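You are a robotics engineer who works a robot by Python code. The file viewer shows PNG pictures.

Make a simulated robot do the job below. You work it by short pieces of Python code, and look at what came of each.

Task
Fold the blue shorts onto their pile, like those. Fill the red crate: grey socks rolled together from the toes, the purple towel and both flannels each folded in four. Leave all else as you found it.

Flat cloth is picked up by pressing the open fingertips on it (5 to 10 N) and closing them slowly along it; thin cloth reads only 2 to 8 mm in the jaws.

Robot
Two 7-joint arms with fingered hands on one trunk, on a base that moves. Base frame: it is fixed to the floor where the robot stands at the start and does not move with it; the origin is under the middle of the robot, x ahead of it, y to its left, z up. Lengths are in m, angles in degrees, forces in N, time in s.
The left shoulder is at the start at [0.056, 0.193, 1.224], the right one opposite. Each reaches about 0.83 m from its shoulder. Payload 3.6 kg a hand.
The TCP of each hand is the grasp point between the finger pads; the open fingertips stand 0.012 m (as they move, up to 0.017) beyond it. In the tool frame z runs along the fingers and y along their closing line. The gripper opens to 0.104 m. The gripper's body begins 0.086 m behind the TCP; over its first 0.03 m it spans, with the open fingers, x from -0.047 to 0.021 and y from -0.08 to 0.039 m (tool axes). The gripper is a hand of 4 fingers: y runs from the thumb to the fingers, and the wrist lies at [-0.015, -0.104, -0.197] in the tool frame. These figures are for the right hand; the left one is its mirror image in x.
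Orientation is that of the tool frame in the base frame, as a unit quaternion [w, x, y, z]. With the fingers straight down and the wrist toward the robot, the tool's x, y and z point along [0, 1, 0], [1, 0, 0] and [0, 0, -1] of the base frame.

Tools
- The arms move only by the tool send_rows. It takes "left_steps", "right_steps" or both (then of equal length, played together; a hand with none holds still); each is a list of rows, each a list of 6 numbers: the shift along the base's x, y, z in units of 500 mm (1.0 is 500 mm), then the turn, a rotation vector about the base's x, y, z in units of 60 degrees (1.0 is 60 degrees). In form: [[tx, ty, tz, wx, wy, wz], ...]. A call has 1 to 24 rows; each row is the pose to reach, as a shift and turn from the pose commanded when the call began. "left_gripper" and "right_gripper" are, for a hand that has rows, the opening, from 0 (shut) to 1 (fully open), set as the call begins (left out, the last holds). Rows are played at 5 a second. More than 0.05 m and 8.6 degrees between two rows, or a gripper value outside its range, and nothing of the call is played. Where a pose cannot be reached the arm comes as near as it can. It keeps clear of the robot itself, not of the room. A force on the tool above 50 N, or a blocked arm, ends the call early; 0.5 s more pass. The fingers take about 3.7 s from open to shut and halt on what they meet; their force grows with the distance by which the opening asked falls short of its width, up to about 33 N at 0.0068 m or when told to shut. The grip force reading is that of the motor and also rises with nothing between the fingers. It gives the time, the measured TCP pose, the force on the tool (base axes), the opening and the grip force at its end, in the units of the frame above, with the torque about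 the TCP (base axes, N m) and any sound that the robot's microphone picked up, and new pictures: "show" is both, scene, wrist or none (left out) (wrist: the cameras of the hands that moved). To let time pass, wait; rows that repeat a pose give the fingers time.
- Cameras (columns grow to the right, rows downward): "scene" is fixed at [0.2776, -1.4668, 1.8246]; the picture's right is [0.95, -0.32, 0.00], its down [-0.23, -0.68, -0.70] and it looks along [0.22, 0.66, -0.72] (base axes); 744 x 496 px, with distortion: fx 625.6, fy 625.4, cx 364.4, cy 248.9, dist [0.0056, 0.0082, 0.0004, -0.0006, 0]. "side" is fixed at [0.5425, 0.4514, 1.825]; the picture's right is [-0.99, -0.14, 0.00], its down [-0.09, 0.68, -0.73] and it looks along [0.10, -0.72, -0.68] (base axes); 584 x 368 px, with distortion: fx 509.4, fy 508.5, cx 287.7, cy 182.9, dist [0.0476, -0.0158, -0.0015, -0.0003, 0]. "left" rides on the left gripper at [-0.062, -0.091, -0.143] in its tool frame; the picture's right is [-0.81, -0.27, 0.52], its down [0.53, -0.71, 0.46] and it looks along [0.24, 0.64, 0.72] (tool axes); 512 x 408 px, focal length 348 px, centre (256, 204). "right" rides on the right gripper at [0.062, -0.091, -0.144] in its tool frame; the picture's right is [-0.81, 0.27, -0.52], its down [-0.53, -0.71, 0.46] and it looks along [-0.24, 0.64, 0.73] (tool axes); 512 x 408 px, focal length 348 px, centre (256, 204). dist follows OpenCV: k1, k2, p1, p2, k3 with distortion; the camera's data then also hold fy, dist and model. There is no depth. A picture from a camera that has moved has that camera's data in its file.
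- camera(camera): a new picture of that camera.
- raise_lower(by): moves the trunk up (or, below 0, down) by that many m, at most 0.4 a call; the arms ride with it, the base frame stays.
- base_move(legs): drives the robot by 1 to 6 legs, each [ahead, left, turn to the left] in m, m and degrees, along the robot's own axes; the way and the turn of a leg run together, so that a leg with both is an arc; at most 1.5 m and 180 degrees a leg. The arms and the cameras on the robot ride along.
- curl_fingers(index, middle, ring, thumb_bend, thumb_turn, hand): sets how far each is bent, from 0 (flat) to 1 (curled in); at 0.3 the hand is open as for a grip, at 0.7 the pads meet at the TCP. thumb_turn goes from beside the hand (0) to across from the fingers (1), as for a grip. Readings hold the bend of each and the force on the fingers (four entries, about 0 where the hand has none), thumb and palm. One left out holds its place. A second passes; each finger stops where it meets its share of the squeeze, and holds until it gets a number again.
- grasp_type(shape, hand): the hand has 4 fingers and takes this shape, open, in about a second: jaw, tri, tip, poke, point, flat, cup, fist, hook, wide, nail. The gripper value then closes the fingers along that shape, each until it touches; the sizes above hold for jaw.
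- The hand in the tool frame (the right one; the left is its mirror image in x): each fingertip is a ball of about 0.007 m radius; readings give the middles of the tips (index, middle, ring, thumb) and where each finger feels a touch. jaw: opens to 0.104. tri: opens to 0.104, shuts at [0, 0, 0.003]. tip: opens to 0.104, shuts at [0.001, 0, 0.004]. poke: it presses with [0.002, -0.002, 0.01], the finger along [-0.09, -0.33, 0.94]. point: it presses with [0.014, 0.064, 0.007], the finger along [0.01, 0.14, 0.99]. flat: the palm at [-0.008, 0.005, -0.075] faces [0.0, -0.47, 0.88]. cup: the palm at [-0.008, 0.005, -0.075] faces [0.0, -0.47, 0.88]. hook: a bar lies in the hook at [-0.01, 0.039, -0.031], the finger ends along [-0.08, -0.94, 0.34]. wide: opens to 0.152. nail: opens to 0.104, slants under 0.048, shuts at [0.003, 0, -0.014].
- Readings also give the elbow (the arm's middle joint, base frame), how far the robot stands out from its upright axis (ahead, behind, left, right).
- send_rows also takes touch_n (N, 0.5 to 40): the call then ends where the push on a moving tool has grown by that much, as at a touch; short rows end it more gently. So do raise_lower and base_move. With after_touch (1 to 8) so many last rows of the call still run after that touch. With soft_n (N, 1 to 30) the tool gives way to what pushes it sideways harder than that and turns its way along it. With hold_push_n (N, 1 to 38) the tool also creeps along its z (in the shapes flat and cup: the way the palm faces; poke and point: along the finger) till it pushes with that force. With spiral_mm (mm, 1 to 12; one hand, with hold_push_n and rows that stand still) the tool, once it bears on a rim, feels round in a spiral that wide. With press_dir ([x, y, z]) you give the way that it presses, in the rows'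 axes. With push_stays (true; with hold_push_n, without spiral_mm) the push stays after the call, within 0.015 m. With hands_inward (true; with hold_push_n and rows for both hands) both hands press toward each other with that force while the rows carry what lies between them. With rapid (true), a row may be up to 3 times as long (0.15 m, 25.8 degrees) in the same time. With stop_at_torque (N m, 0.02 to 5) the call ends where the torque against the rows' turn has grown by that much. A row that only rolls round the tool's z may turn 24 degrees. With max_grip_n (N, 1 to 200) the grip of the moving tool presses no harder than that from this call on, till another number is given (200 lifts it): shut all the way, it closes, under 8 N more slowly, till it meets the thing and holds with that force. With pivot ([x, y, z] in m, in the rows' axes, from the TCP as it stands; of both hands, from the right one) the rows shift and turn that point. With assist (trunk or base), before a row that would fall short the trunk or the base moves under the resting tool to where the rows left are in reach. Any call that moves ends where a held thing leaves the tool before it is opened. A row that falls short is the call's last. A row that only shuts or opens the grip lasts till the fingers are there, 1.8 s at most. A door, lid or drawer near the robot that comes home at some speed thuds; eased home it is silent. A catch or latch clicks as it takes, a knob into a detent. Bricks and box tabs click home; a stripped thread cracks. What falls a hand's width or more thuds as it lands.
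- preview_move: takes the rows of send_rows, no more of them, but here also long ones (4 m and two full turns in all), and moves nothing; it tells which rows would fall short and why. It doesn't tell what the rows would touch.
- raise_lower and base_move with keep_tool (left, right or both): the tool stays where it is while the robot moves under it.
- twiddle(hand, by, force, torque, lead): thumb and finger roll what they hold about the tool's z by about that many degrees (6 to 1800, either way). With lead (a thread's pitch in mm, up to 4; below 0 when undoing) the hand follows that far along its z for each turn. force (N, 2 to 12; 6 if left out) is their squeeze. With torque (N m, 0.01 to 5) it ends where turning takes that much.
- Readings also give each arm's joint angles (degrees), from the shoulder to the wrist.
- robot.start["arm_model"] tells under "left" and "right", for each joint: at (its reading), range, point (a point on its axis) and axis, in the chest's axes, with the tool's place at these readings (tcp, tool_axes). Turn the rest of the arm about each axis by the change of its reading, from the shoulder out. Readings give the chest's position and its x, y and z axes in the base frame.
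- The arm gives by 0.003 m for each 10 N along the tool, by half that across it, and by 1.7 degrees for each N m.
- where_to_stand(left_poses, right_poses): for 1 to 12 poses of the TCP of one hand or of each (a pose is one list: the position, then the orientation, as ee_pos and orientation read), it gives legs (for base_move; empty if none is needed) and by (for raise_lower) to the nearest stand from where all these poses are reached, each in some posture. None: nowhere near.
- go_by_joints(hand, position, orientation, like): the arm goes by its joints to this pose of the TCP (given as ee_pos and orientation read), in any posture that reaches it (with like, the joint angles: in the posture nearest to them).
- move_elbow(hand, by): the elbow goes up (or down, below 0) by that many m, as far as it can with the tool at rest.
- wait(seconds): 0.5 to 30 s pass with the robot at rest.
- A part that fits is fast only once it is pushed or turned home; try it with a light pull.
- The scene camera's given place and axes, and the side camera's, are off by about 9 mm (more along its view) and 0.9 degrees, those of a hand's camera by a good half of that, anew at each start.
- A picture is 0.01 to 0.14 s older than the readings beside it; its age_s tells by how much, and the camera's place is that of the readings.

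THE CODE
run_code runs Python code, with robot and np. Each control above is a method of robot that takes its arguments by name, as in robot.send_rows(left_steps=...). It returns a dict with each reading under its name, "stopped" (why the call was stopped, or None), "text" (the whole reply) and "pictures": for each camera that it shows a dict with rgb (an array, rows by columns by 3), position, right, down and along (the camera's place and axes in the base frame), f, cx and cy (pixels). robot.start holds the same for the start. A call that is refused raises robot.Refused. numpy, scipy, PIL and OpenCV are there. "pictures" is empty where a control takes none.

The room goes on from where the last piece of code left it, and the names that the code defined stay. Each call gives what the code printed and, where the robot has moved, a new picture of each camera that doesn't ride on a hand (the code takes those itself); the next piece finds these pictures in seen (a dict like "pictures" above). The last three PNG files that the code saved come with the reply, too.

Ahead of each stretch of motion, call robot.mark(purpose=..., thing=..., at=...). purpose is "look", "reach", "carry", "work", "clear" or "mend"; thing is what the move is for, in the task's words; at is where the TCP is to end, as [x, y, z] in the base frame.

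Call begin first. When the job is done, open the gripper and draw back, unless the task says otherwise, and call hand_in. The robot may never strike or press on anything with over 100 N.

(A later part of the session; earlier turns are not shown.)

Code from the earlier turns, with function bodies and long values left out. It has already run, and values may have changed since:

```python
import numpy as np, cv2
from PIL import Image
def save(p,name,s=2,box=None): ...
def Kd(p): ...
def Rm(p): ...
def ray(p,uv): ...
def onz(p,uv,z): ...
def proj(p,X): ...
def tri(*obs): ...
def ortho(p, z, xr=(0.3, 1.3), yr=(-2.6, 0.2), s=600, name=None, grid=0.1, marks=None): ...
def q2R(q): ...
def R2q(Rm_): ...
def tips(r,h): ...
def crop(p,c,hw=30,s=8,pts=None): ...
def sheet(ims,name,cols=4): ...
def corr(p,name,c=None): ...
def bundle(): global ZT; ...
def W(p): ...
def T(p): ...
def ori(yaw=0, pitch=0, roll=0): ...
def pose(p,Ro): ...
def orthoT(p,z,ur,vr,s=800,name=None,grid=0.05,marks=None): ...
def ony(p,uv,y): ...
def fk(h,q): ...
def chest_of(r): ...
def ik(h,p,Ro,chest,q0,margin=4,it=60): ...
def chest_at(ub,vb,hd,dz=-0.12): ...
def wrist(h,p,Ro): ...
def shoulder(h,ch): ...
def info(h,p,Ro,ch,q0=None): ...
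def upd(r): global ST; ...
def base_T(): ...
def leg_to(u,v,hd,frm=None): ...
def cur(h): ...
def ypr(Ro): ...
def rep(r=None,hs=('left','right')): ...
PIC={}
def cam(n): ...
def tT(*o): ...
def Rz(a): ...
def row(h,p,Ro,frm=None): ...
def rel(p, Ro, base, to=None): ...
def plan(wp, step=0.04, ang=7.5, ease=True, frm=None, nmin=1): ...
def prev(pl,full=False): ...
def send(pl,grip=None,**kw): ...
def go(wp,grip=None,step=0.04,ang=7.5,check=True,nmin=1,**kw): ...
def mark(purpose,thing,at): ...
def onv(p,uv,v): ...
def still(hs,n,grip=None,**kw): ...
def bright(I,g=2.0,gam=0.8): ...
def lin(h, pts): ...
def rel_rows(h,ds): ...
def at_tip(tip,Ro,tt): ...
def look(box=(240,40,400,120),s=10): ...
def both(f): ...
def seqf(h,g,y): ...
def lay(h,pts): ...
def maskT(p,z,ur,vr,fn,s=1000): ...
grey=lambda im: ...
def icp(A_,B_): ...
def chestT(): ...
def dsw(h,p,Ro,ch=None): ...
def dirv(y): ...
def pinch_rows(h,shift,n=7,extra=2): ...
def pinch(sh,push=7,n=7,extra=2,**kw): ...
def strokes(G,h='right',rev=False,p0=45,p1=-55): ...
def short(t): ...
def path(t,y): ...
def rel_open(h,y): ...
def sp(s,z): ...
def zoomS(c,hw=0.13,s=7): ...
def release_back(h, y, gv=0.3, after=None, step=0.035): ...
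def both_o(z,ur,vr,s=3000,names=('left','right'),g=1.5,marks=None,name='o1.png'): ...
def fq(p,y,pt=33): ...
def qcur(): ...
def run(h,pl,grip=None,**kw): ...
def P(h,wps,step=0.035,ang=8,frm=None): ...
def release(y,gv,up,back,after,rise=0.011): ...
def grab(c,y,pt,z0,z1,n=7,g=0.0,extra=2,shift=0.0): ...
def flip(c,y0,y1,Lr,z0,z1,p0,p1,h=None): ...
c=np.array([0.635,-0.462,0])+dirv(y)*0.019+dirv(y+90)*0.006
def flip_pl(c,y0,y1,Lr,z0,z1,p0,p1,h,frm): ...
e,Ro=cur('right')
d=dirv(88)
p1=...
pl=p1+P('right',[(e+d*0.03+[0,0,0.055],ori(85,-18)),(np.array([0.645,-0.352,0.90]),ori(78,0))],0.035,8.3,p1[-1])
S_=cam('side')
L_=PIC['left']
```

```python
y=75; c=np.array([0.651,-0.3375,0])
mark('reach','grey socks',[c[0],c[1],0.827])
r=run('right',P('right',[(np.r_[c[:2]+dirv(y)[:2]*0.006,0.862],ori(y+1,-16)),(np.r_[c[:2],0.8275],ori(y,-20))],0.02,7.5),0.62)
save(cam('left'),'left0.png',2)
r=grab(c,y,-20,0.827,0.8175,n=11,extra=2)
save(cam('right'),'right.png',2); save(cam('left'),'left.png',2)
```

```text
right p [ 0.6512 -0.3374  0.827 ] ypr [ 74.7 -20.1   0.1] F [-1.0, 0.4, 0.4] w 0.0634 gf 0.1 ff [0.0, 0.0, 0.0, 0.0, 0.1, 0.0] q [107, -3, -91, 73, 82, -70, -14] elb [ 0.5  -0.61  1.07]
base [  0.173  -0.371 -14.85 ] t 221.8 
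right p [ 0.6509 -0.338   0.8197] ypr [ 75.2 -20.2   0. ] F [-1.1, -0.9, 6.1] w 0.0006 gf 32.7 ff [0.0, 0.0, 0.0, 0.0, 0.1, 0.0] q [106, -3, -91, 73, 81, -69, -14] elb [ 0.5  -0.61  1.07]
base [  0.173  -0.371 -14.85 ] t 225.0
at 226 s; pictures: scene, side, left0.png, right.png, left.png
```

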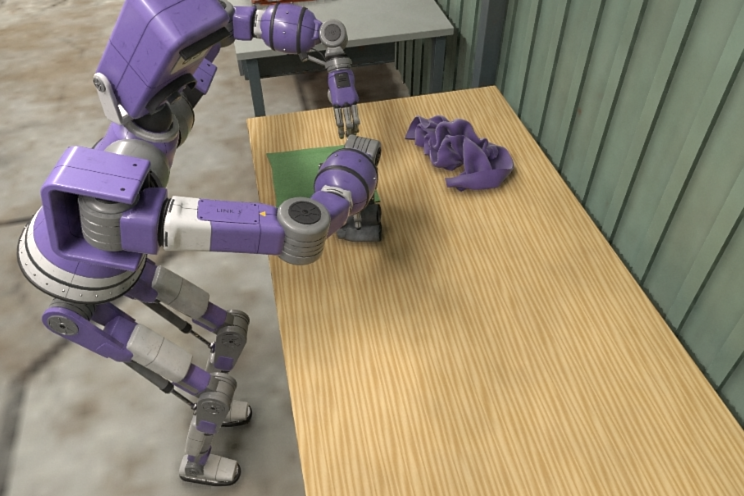

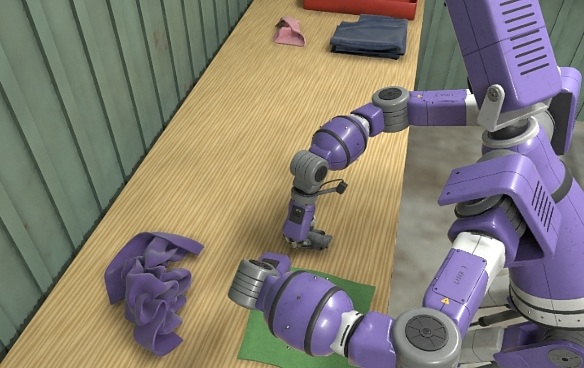

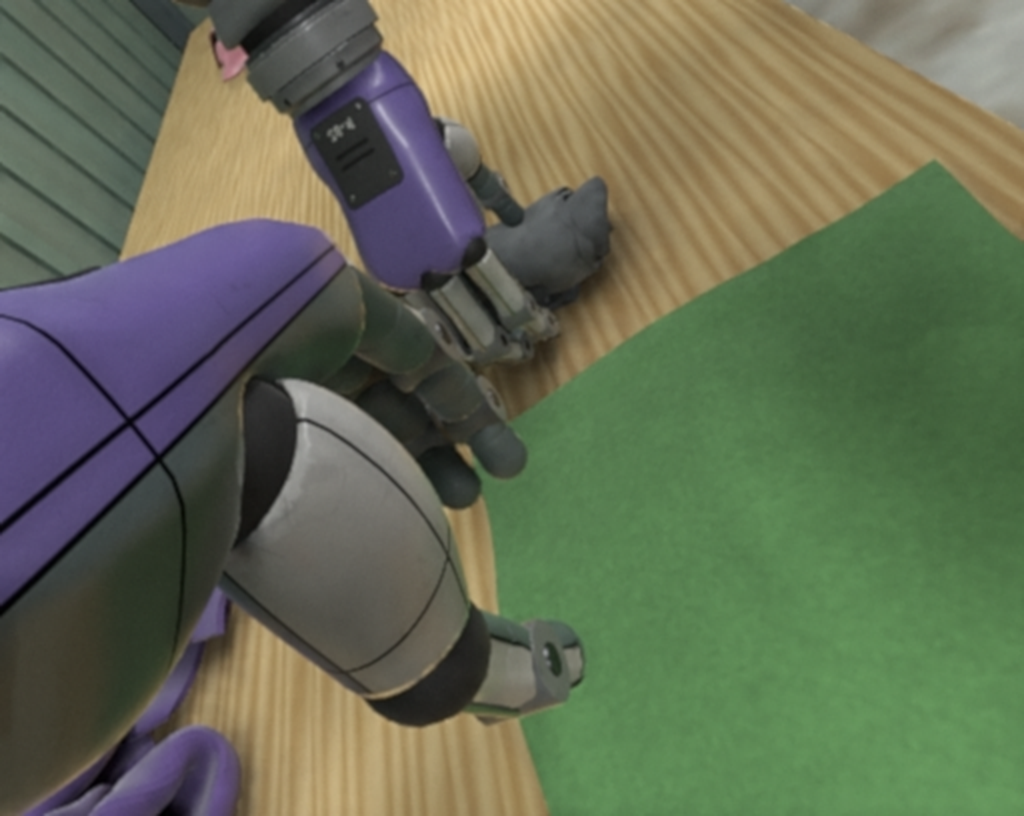

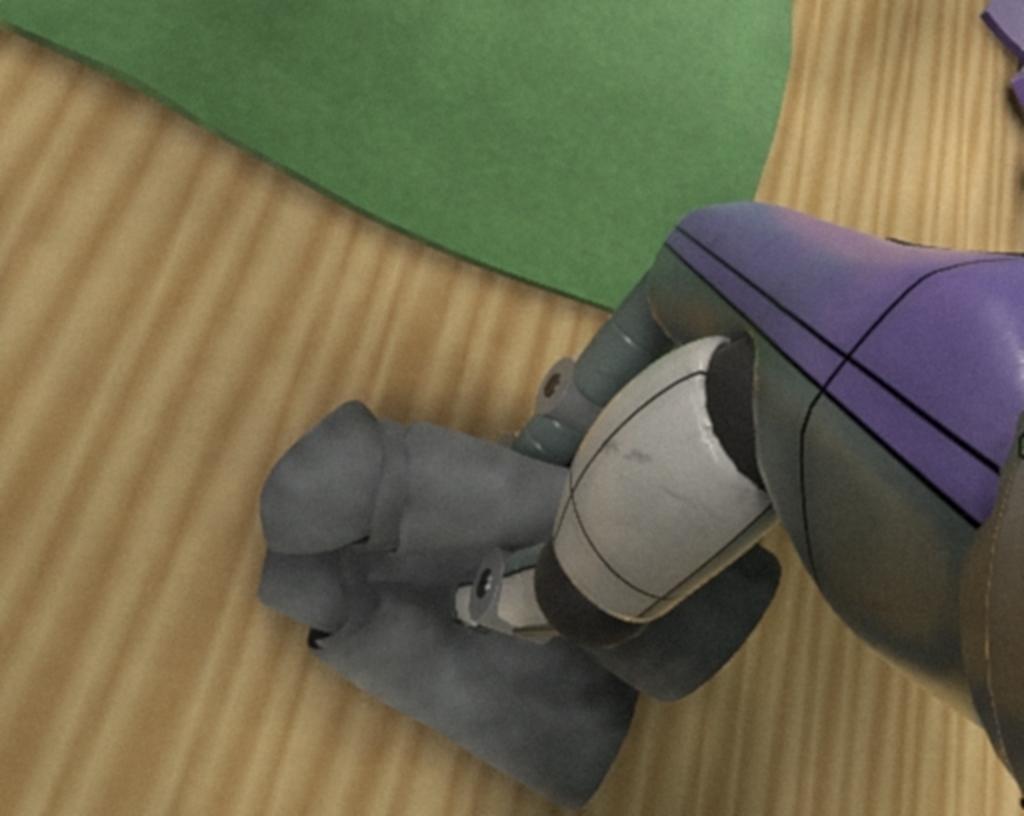

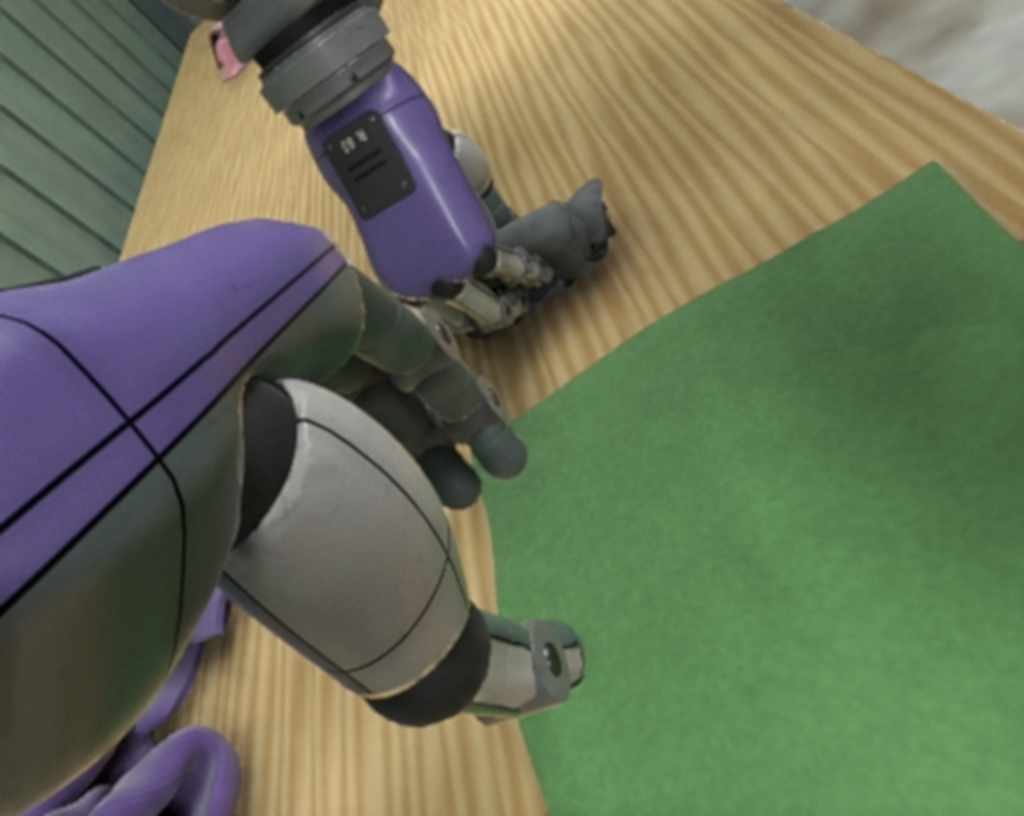

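```python
mark('carry','grey socks',[0.85,-1.95,0.85])
p,Ro=cur('right')
r=run('right',P('right',[(p+[0,-0.003,0.03],ori(75,-20)),(p+[0,-0.012,0.06],ori(74,-20))],0.016,7.5))
save(cam('right'),'right.png',2); save(cam('left'),'left.png',2);zoomS(np.array([0.65,-0.35,0.85]),0.12)
```

```text
right p [ 0.6511 -0.3498  0.8775] ypr [ 74.2 -20.   -0.1] F [-0.6, 0.4, -0.2] w 0.0 gf 33.1 ff [0.0, 0.1, 0.0, 0.0, 0.0, 0.0] q [112, 0, -88, 78, 85, -74, -12] elb [ 0.5  -0.63  1.1 ]
base [  0.173  -0.371 -14.85 ] t 227.0
at 228 s; pictures: scene, side, right.png, left.png, zoom.png
```

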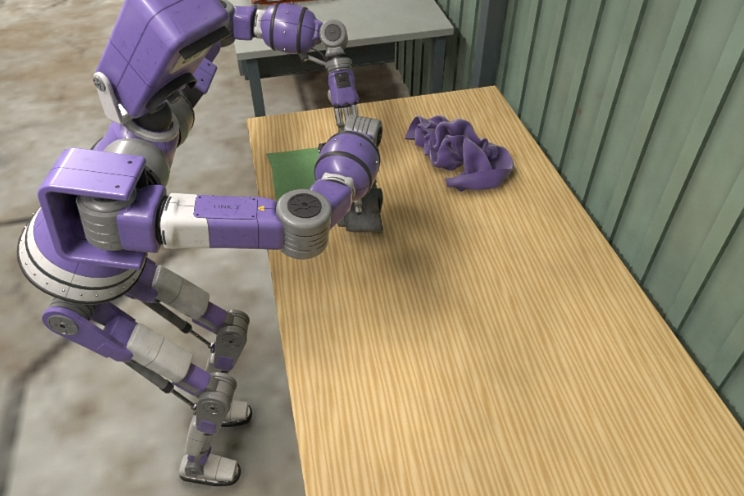

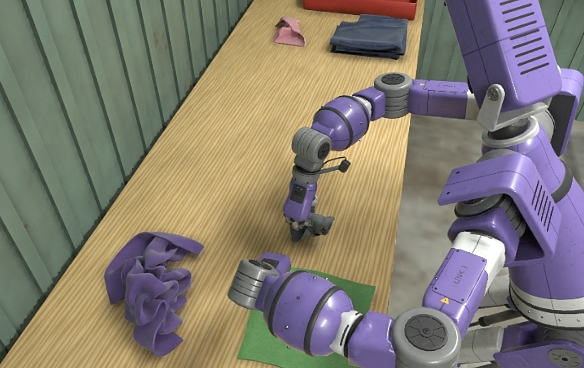

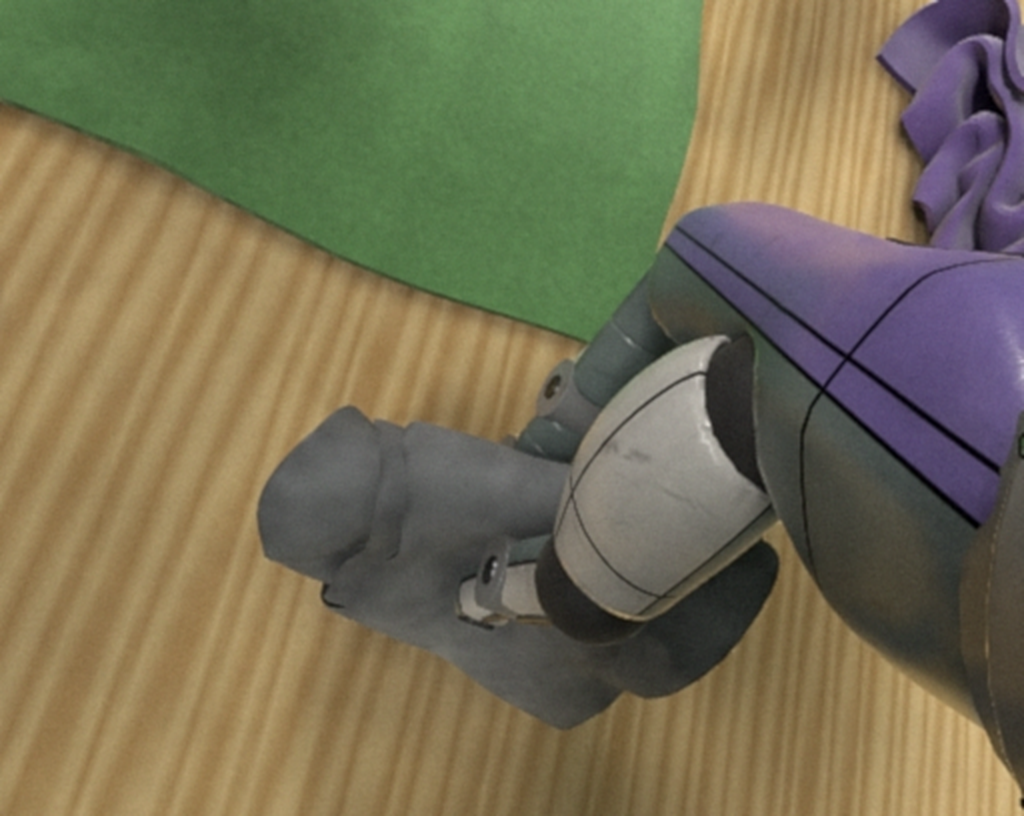

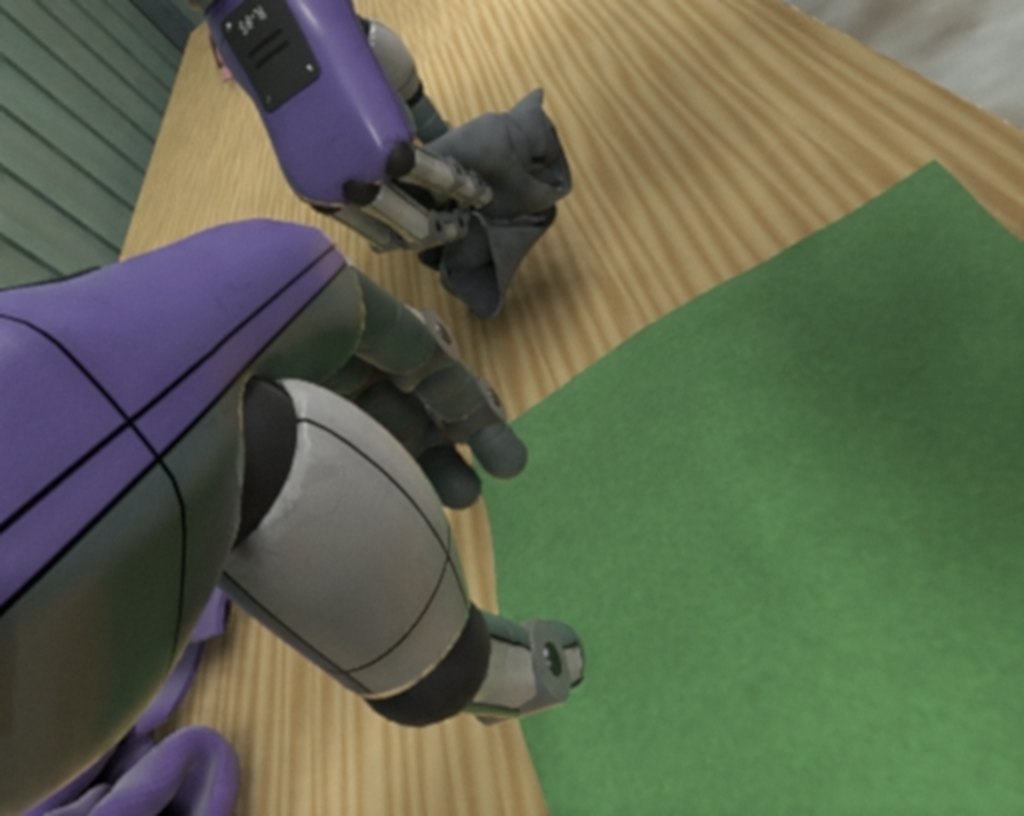

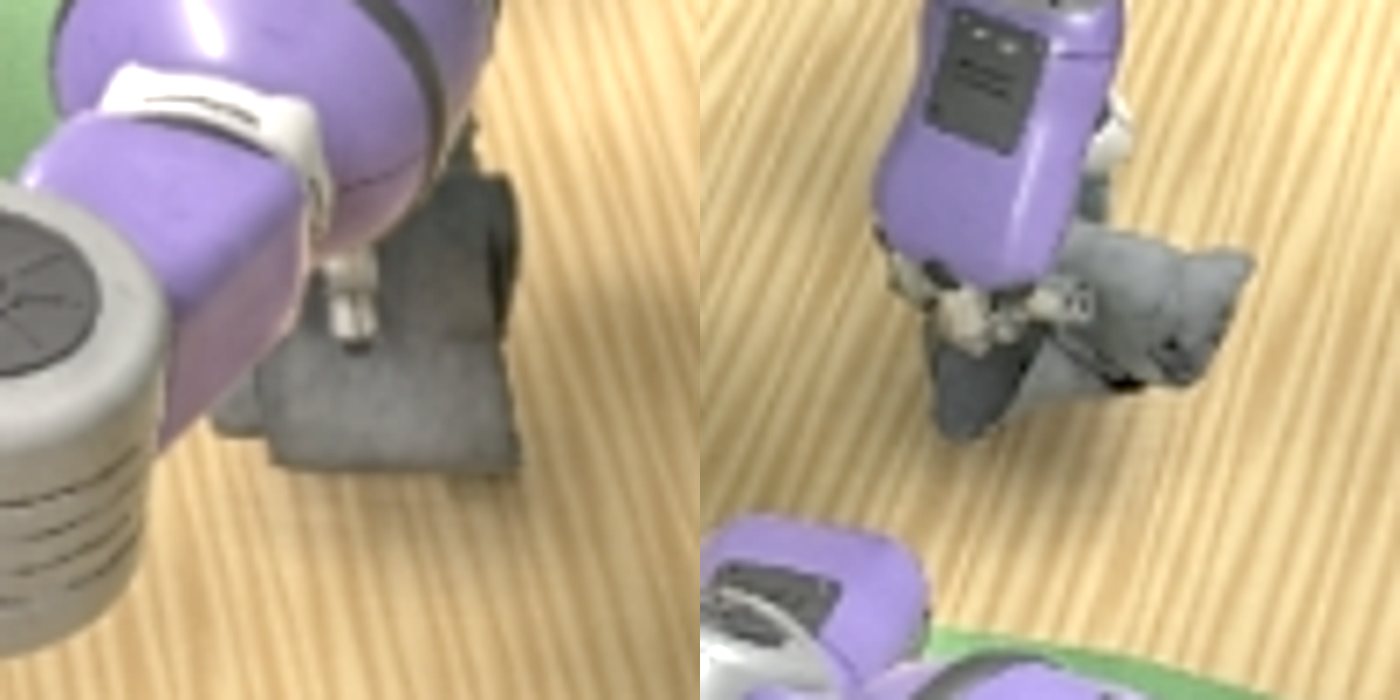

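```python
BC=(0.30,-1.70,0.0)
pr_=rel([0.79,-1.91,1.02],ori(70,-20),BC); pl_=rel([0.72,-1.50,1.01],ori(-70,0),BC)
print(pr_[0],pl_[0],dsw('right',*pr_),dsw('left',*pl_))
p,Ro=cur('right'); q,Rq=cur('left')
wp={'right':[(p+[0,-0.04,0.06],ori(70,-20)),pr_],'left':[((q+pl_[0])/2+[0,0,0.01],ori(-87,3)),pl_]}
pl=plan(wp,0.035,7.5); print(prev(pl)); print(leg_to(*BC))
```

```text
[ 0.5925 -0.7     1.02  ] [ 0.6299 -0.2858  1.01  ] 0.4346575775112875 0.34974628475303365
every row is in reach
[0.29876926775636276, -1.3046183768048467, 14.85]
at 228 s; pictures: scene, side
```

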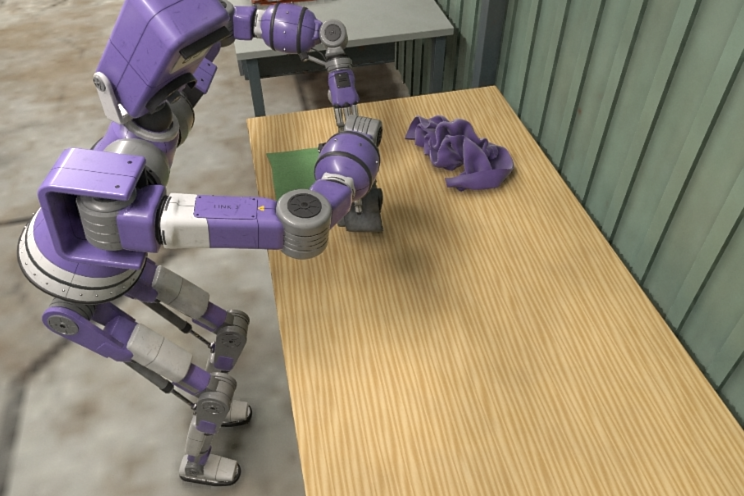

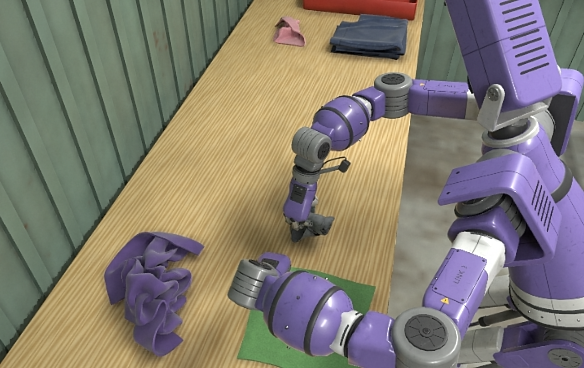

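```python
TW={'r1':cam('right'),'scene':cam('scene'),'side':cam('side')}
r=send(pl); rep(r)
TW['scene2']=cam('scene'); TW['side2']=cam('side'); TW['r2']=cam('right')
r=upd(robot.base_move(legs=[leg_to(*BC)])); rep(r)
save(cam('right'),'right.png',2); save(cam('left'),'left.png',2)
```

```text
left p [ 0.6296 -0.2856  1.0097] ypr [-85.    0.1  -0.1] F [-0.3, 0.7, 0.2] w 0.043 gf 0.1 ff [0.0, 0.0, 0.0, 0.0, 0.0, 0.0] q [98, 72, -52, 120, 108, -74, -23] elb [0.48 0.05 1.12]
right p [ 0.5922 -0.7002  1.02  ] ypr [ 55.3 -19.9  -0. ] F [-0.8, 0.3, 0.0] w 0.0 gf 32.9 ff [0.0, 0.1, 0.0, 0.0, 0.0, 0.0] q [121, 53, -73, 99, 100, -91, -22] elb [ 0.34 -0.85  1.15]
base [  0.173  -0.371 -14.85 ] t 231.0 
left p [ 0.7218 -1.5066  1.0102] ypr [-70.8   0.1  -0.1] F [-0.1, 0.2, 0.1] w 0.043 gf 0.1 ff [0.0, 0.0, 0.1, 0.0, 0.0, 0.1] q [98, 72, -52, 120, 108, -74, -23] elb [ 0.49 -1.22  1.12]
right p [ 0.7872 -1.9175  1.02  ] ypr [ 69.  -19.8  -0. ] F [-0.7, -0.1, 0.2] w 0.0 gf 33.4 ff [0.1, 0.1, 0.1, 0.1, 0.0, 0.1] q [121, 53, -73, 99, 100, -91, -22] elb [ 0.58 -2.13  1.15]
base [ 0.298 -1.698 -0.55 ] t 242.9
at 244 s; pictures: scene, side, right.png, left.png
```

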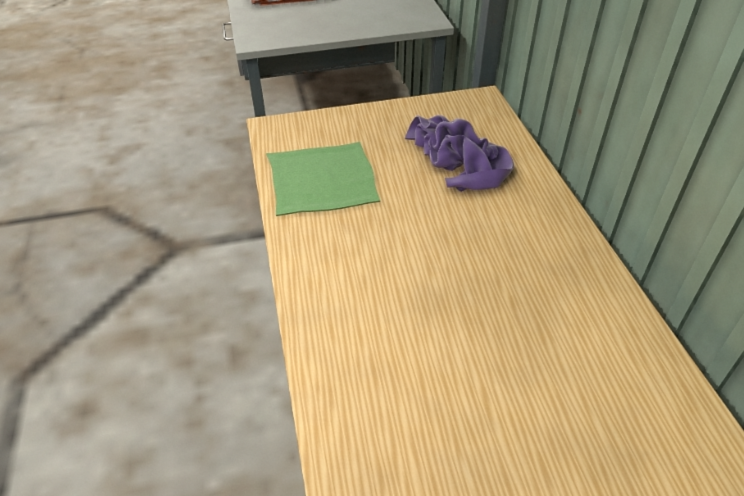

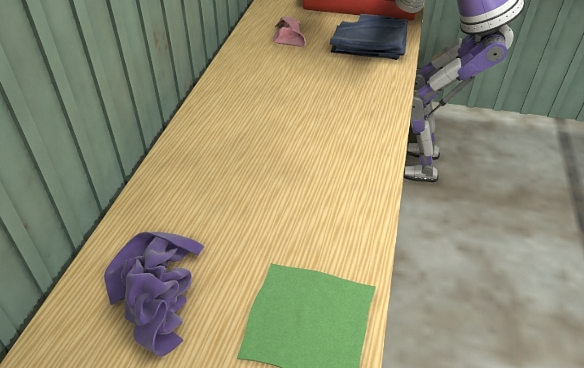

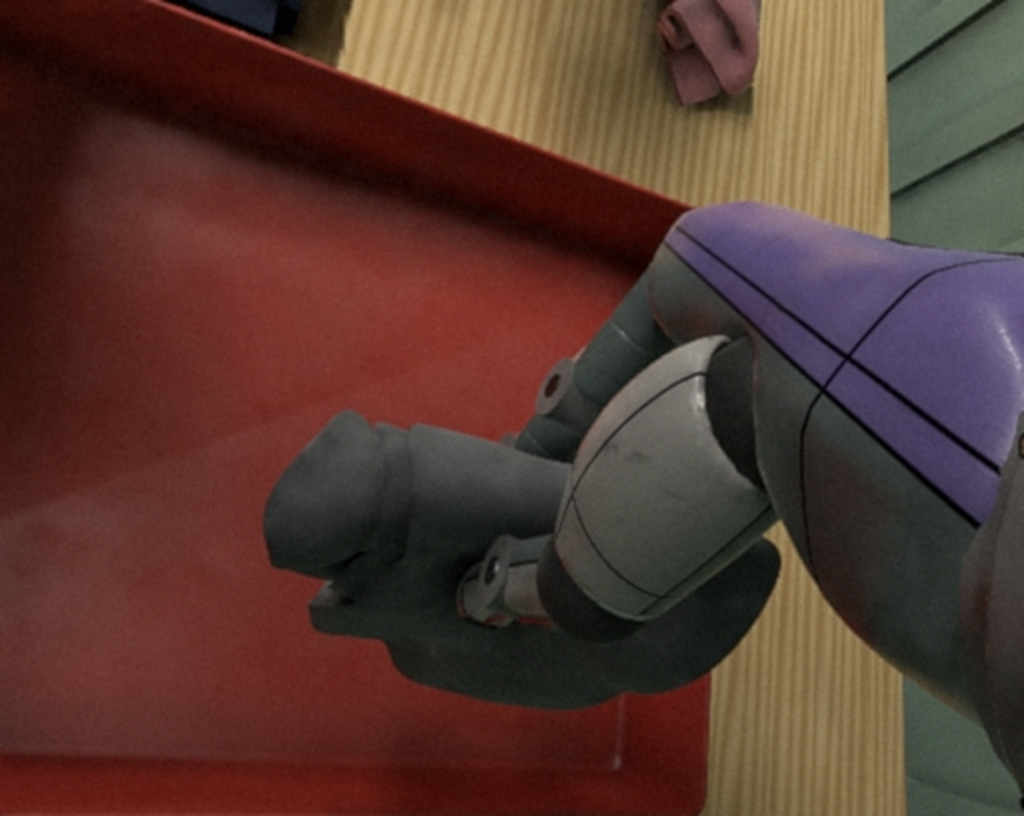

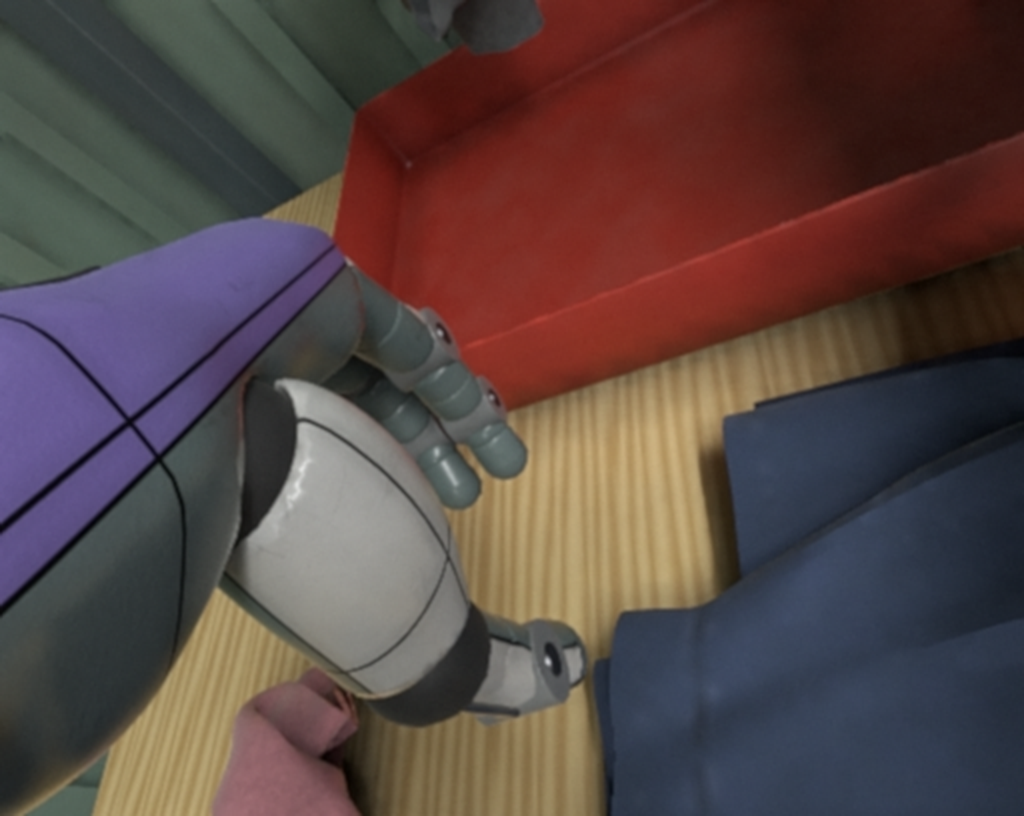

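```python
L_,R_=PIC['left'],PIC['right']
TW['scene3']=cam('scene'); TW['side3']=cam('side'); PK={'l1':L_,'r1':R_}
print('floor corner',tT((L_,(408/2,165/2)),(R_,(617/2,768/2))))
for z in (0.88,0.885,0.89): print(z,T(onz(L_,(356/2,112/2),z)).round(3),T(onz(R_,(709/2,700/2),z)).round(3),T(onz(R_,(690/2,208/2),z)).round(3),T(onz(R_,(170/2,2/2),z)).round(3),T(onz(L_,(465/2,345/2),z)).round(3),T(onz(L_,(1020/2,133/2),z)).round(3))
print(T(onz(L_,(510/2,410/2),0.802)).round(3),T(onz(L_,(1020/2,248/2),0.802)).round(3))
print(T(onz(R_,(5/2,757/2),0.806)).round(3),T(onz(L_,(712/2,2/2),0.806)).round(3))
sheet([bright(orthoT(p,0.806,(0.42,1.05),(-2.2,-1.55),1100),1.6) for p in (L_,R_)],'o1.png',2)
```

```text
floor corner (array([ 0.9651, -2.0251,  0.8076]), [[0.4, -0.0], [0.7, -0.0]])
0.88 [ 0.971 -2.027  0.88 ] [ 0.97  -1.975  0.88 ] [ 0.94  -1.698  0.88 ] [ 0.65  -1.695  0.88 ] [ 0.832 -1.697  0.88 ] [ 0.546 -1.698  0.88 ]
0.885 [ 0.965 -2.016  0.885] [ 0.966 -1.974  0.885] [ 0.937 -1.702  0.885] [ 0.651 -1.699  0.885] [ 0.828 -1.693  0.885] [ 0.548 -1.694  0.885]
0.89 [ 0.959 -2.005  0.89 ] [ 0.962 -1.974  0.89 ] [ 0.933 -1.706  0.89 ] [ 0.652 -1.703  0.89 ] [ 0.825 -1.688  0.89 ] [ 0.549 -1.689  0.89 ]
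[ 0.847 -1.698  0.802] [ 0.546 -1.698  0.802]
[ 0.657 -2.027  0.806] [ 0.652 -2.027  0.806]
at 244 s; pictures: o1.png
```

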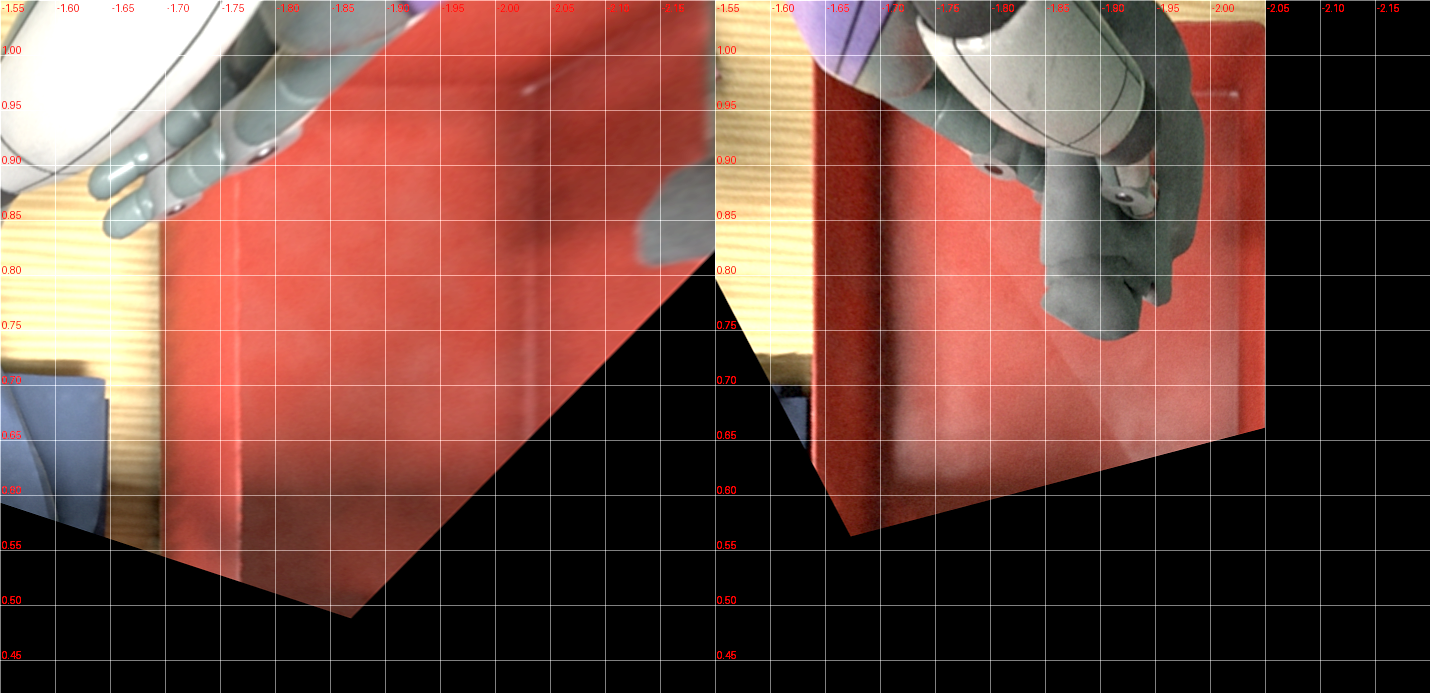

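```python
mark('carry','grey socks',[0.885,-1.945,0.836])
pl=P('right',[(np.array([0.86,-1.948,0.97]),ori(77,-23)),(np.array([0.884,-1.953,0.895]),ori(80,-25))],0.035,7.5)
print(prev({'right':pl+[(np.array([0.885,-1.945,0.836]),ori(80,-32)),(np.array([0.89,-1.91,0.86]),ori(80,-30))]}))
r=run('right',pl)
save(cam('right'),'right.png',2); 
I=Image.fromarray(cam('left')['rgb']).crop((140,0,340,160)).resize((1000,800),Image.BICUBIC); bright(I,1.5).save('left.png')
```

```text
every row is in reach
right p [ 0.8833 -1.9526  0.8957] ypr [ 79.8 -25.   -0.3] F [-0.9, -0.1, 0.2] w 0.0 gf 32.8 ff [0.0, 0.0, 0.0, 0.0, 0.1, 0.1] q [112, 39, -79, 68, 91, -85, -52] elb [ 0.63 -2.07  1.11]
base [ 0.298 -1.698 -0.55 ] t 246.7
at 247 s; pictures: scene, side, right.png, left.png
```

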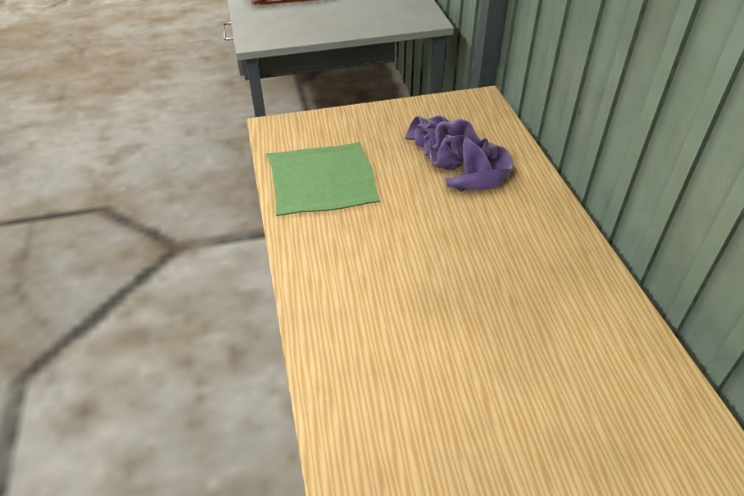

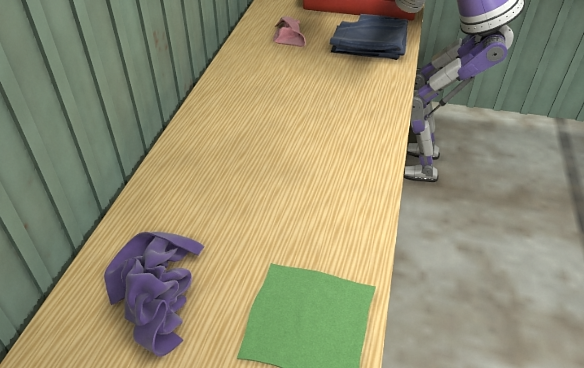

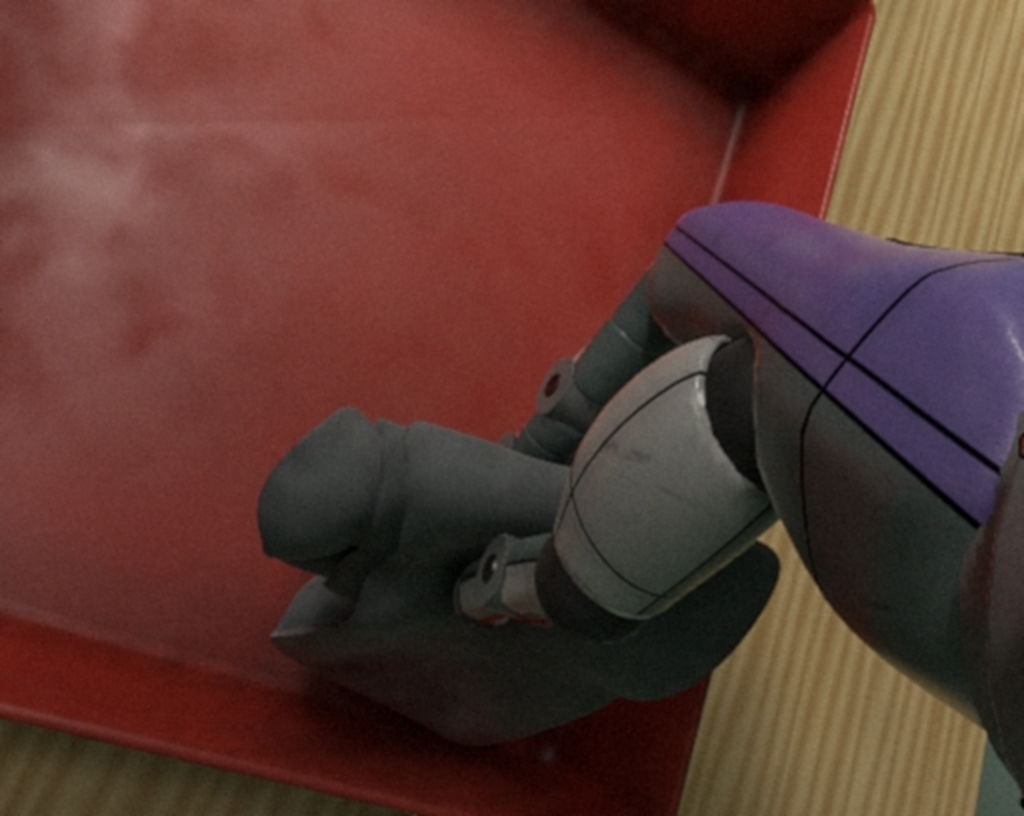

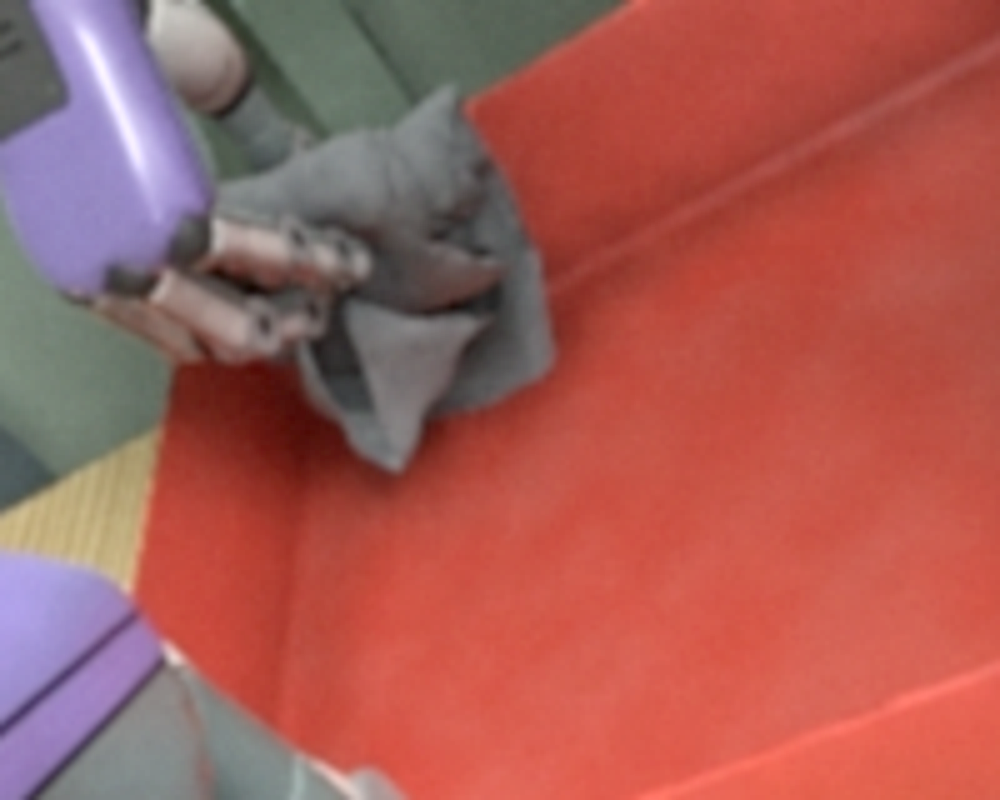

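```python
L_,R_=PIC['left'],PIC['right']
for a in ((250,73),(248,52),(237,64),(220,94),(240,53)):
    for b in ((272,637),(300,660),(470,745),(322,580)):
        X,e=tT((L_,a),(R_,(b[0]/2,b[1]/2)))
        if abs(e[0][0])+abs(e[0][1])<5: print(a,b,X,e)
I=Image.fromarray(R_['rgb']).crop((110,190,410,408)).resize((1200,872),Image.BICUBIC); bright(I,2.6).save('z.png')
I=Image.fromarray(L_['rgb']).crop((170,10,270,110)).resize((1000,1000),Image.LANCZOS); bright(I,1.8).save('z2.png')
```

```text
(250, 73) (300, 660) [ 0.8664 -2.0178  0.7842] [[1.8, -1.2], [5.7, -0.3]]
(250, 73) (322, 580) [ 0.8573 -1.9875  0.8033] [[0.5, -0.3], [1.5, 0.0]]
(248, 52) (272, 637) [ 0.845  -2.0066  0.8306] [[0.4, -0.3], [1.4, -0.1]]
(248, 52) (300, 660) [ 0.8521 -2.0128  0.8267] [[-1.7, 1.1], [-6.0, 0.1]]
(248, 52) (322, 580) [ 0.8448 -1.9869  0.8415] [[-3.0, 1.8], [-10.1, -0.3]]
(220, 94) (470, 745) [ 0.9561 -2.0368  0.759 ] [[2.3, -0.8], [5.9, 0.2]]
(240, 53) (300, 660) [ 0.8572 -2.0094  0.835 ] [[1.4, -0.9], [5.0, -0.2]]
(240, 53) (322, 580) [ 0.85   -1.9846  0.8487] [[0.2, -0.1], [0.8, 0.0]]
at 247 s; pictures: z.png, z2.png
```

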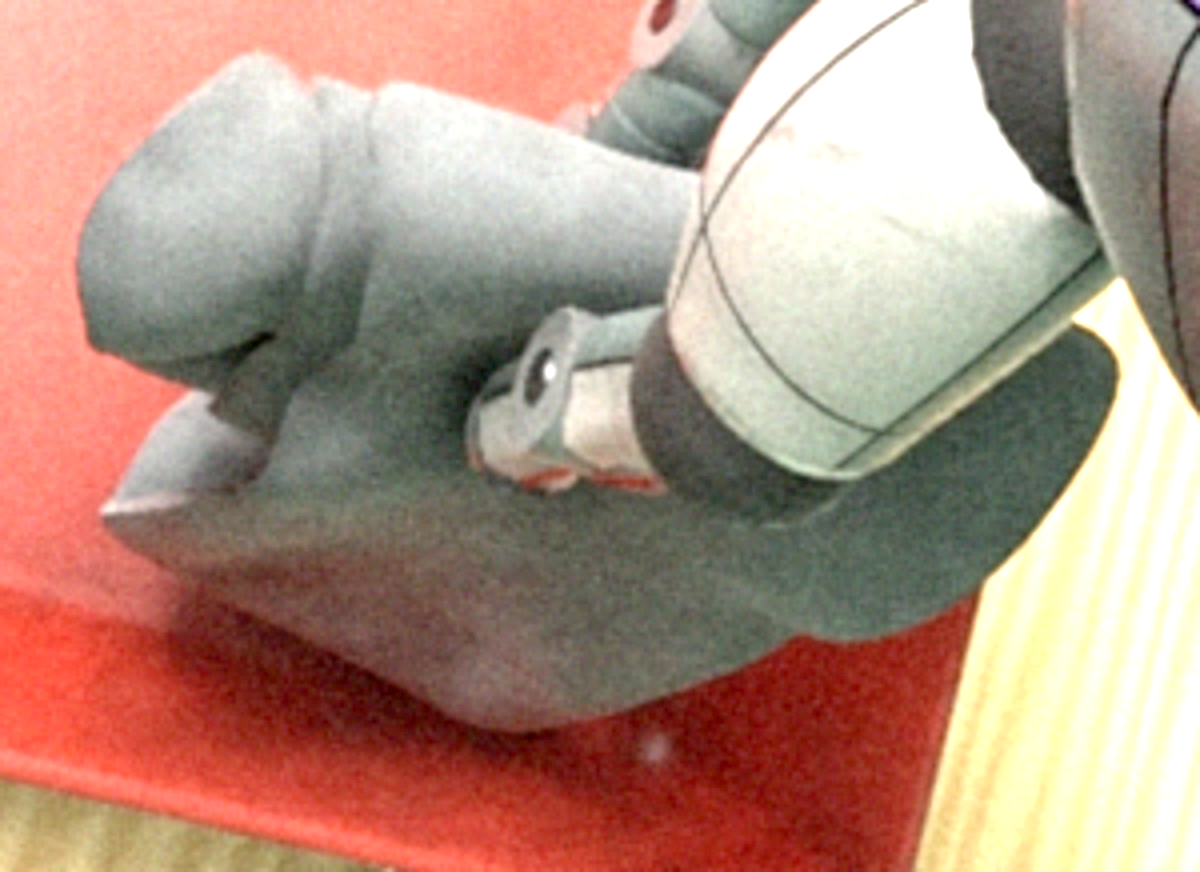

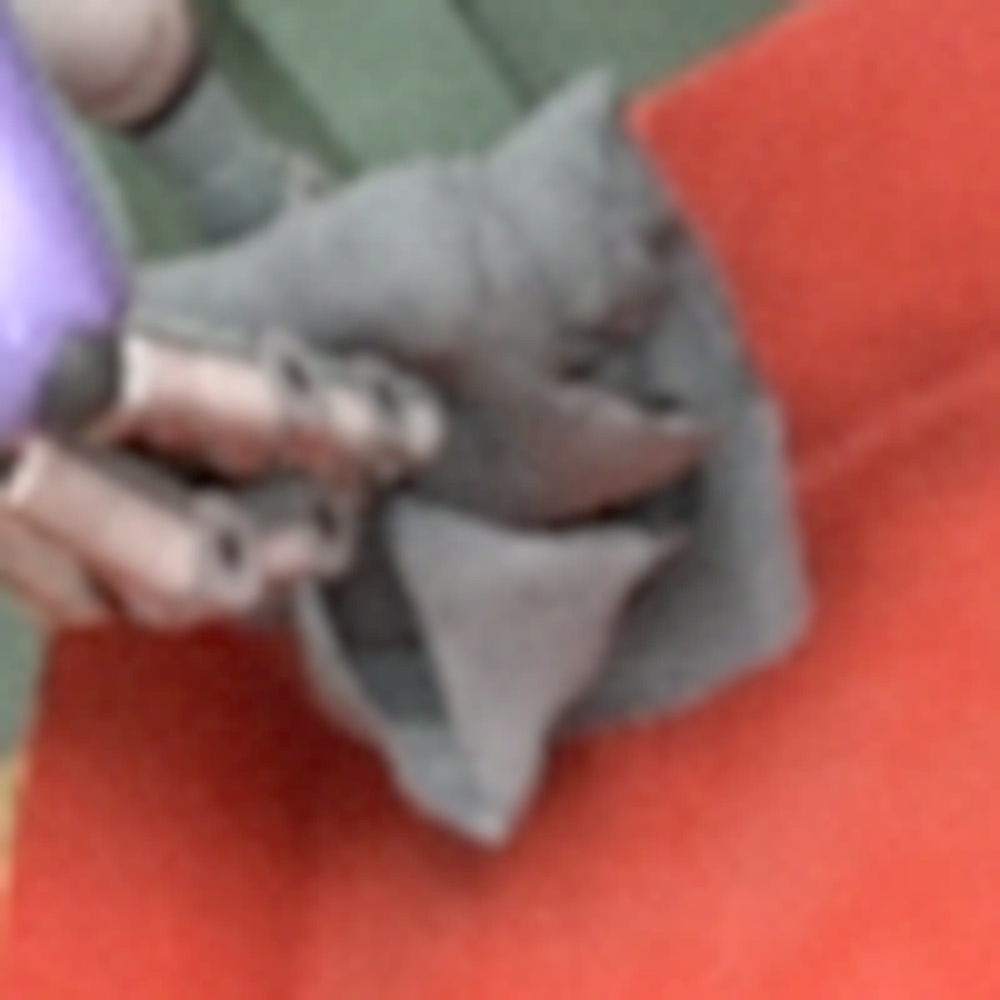

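```python
pl=P('right',[(np.array([0.886,-1.966,0.868]),ori(82,-26)),(np.array([0.887,-1.968,0.835]),ori(83,-28))],0.012,7.5)
r=run('right',pl)
cam('right');cam('left');L_,R_=PIC['left'],PIC['right']
I=Image.fromarray(R_['rgb']).crop((80,160,410,408)).resize((1155,868),Image.BICUBIC); bright(I,2.2).save('z.png')
I=Image.fromarray(L_['rgb']).crop((170,30,290,130)).resize((1200,1000),Image.LANCZOS); bright(I,1.8).save('z2.png')
```

```text
right p [ 0.8872 -1.9681  0.8344] ypr [ 82.9 -27.7   0.5] F [-0.8, 0.0, 0.6] w 0.0 gf 33.1 ff [0.1, 0.0, 0.1, 0.1, 0.0, 0.0] q [106, 37, -80, 62, 88, -82, -60] elb [ 0.63 -2.06  1.08]
base [ 0.298 -1.698 -0.55 ] t 249.1
at 249 s; pictures: scene, side, z.png, z2.png
```

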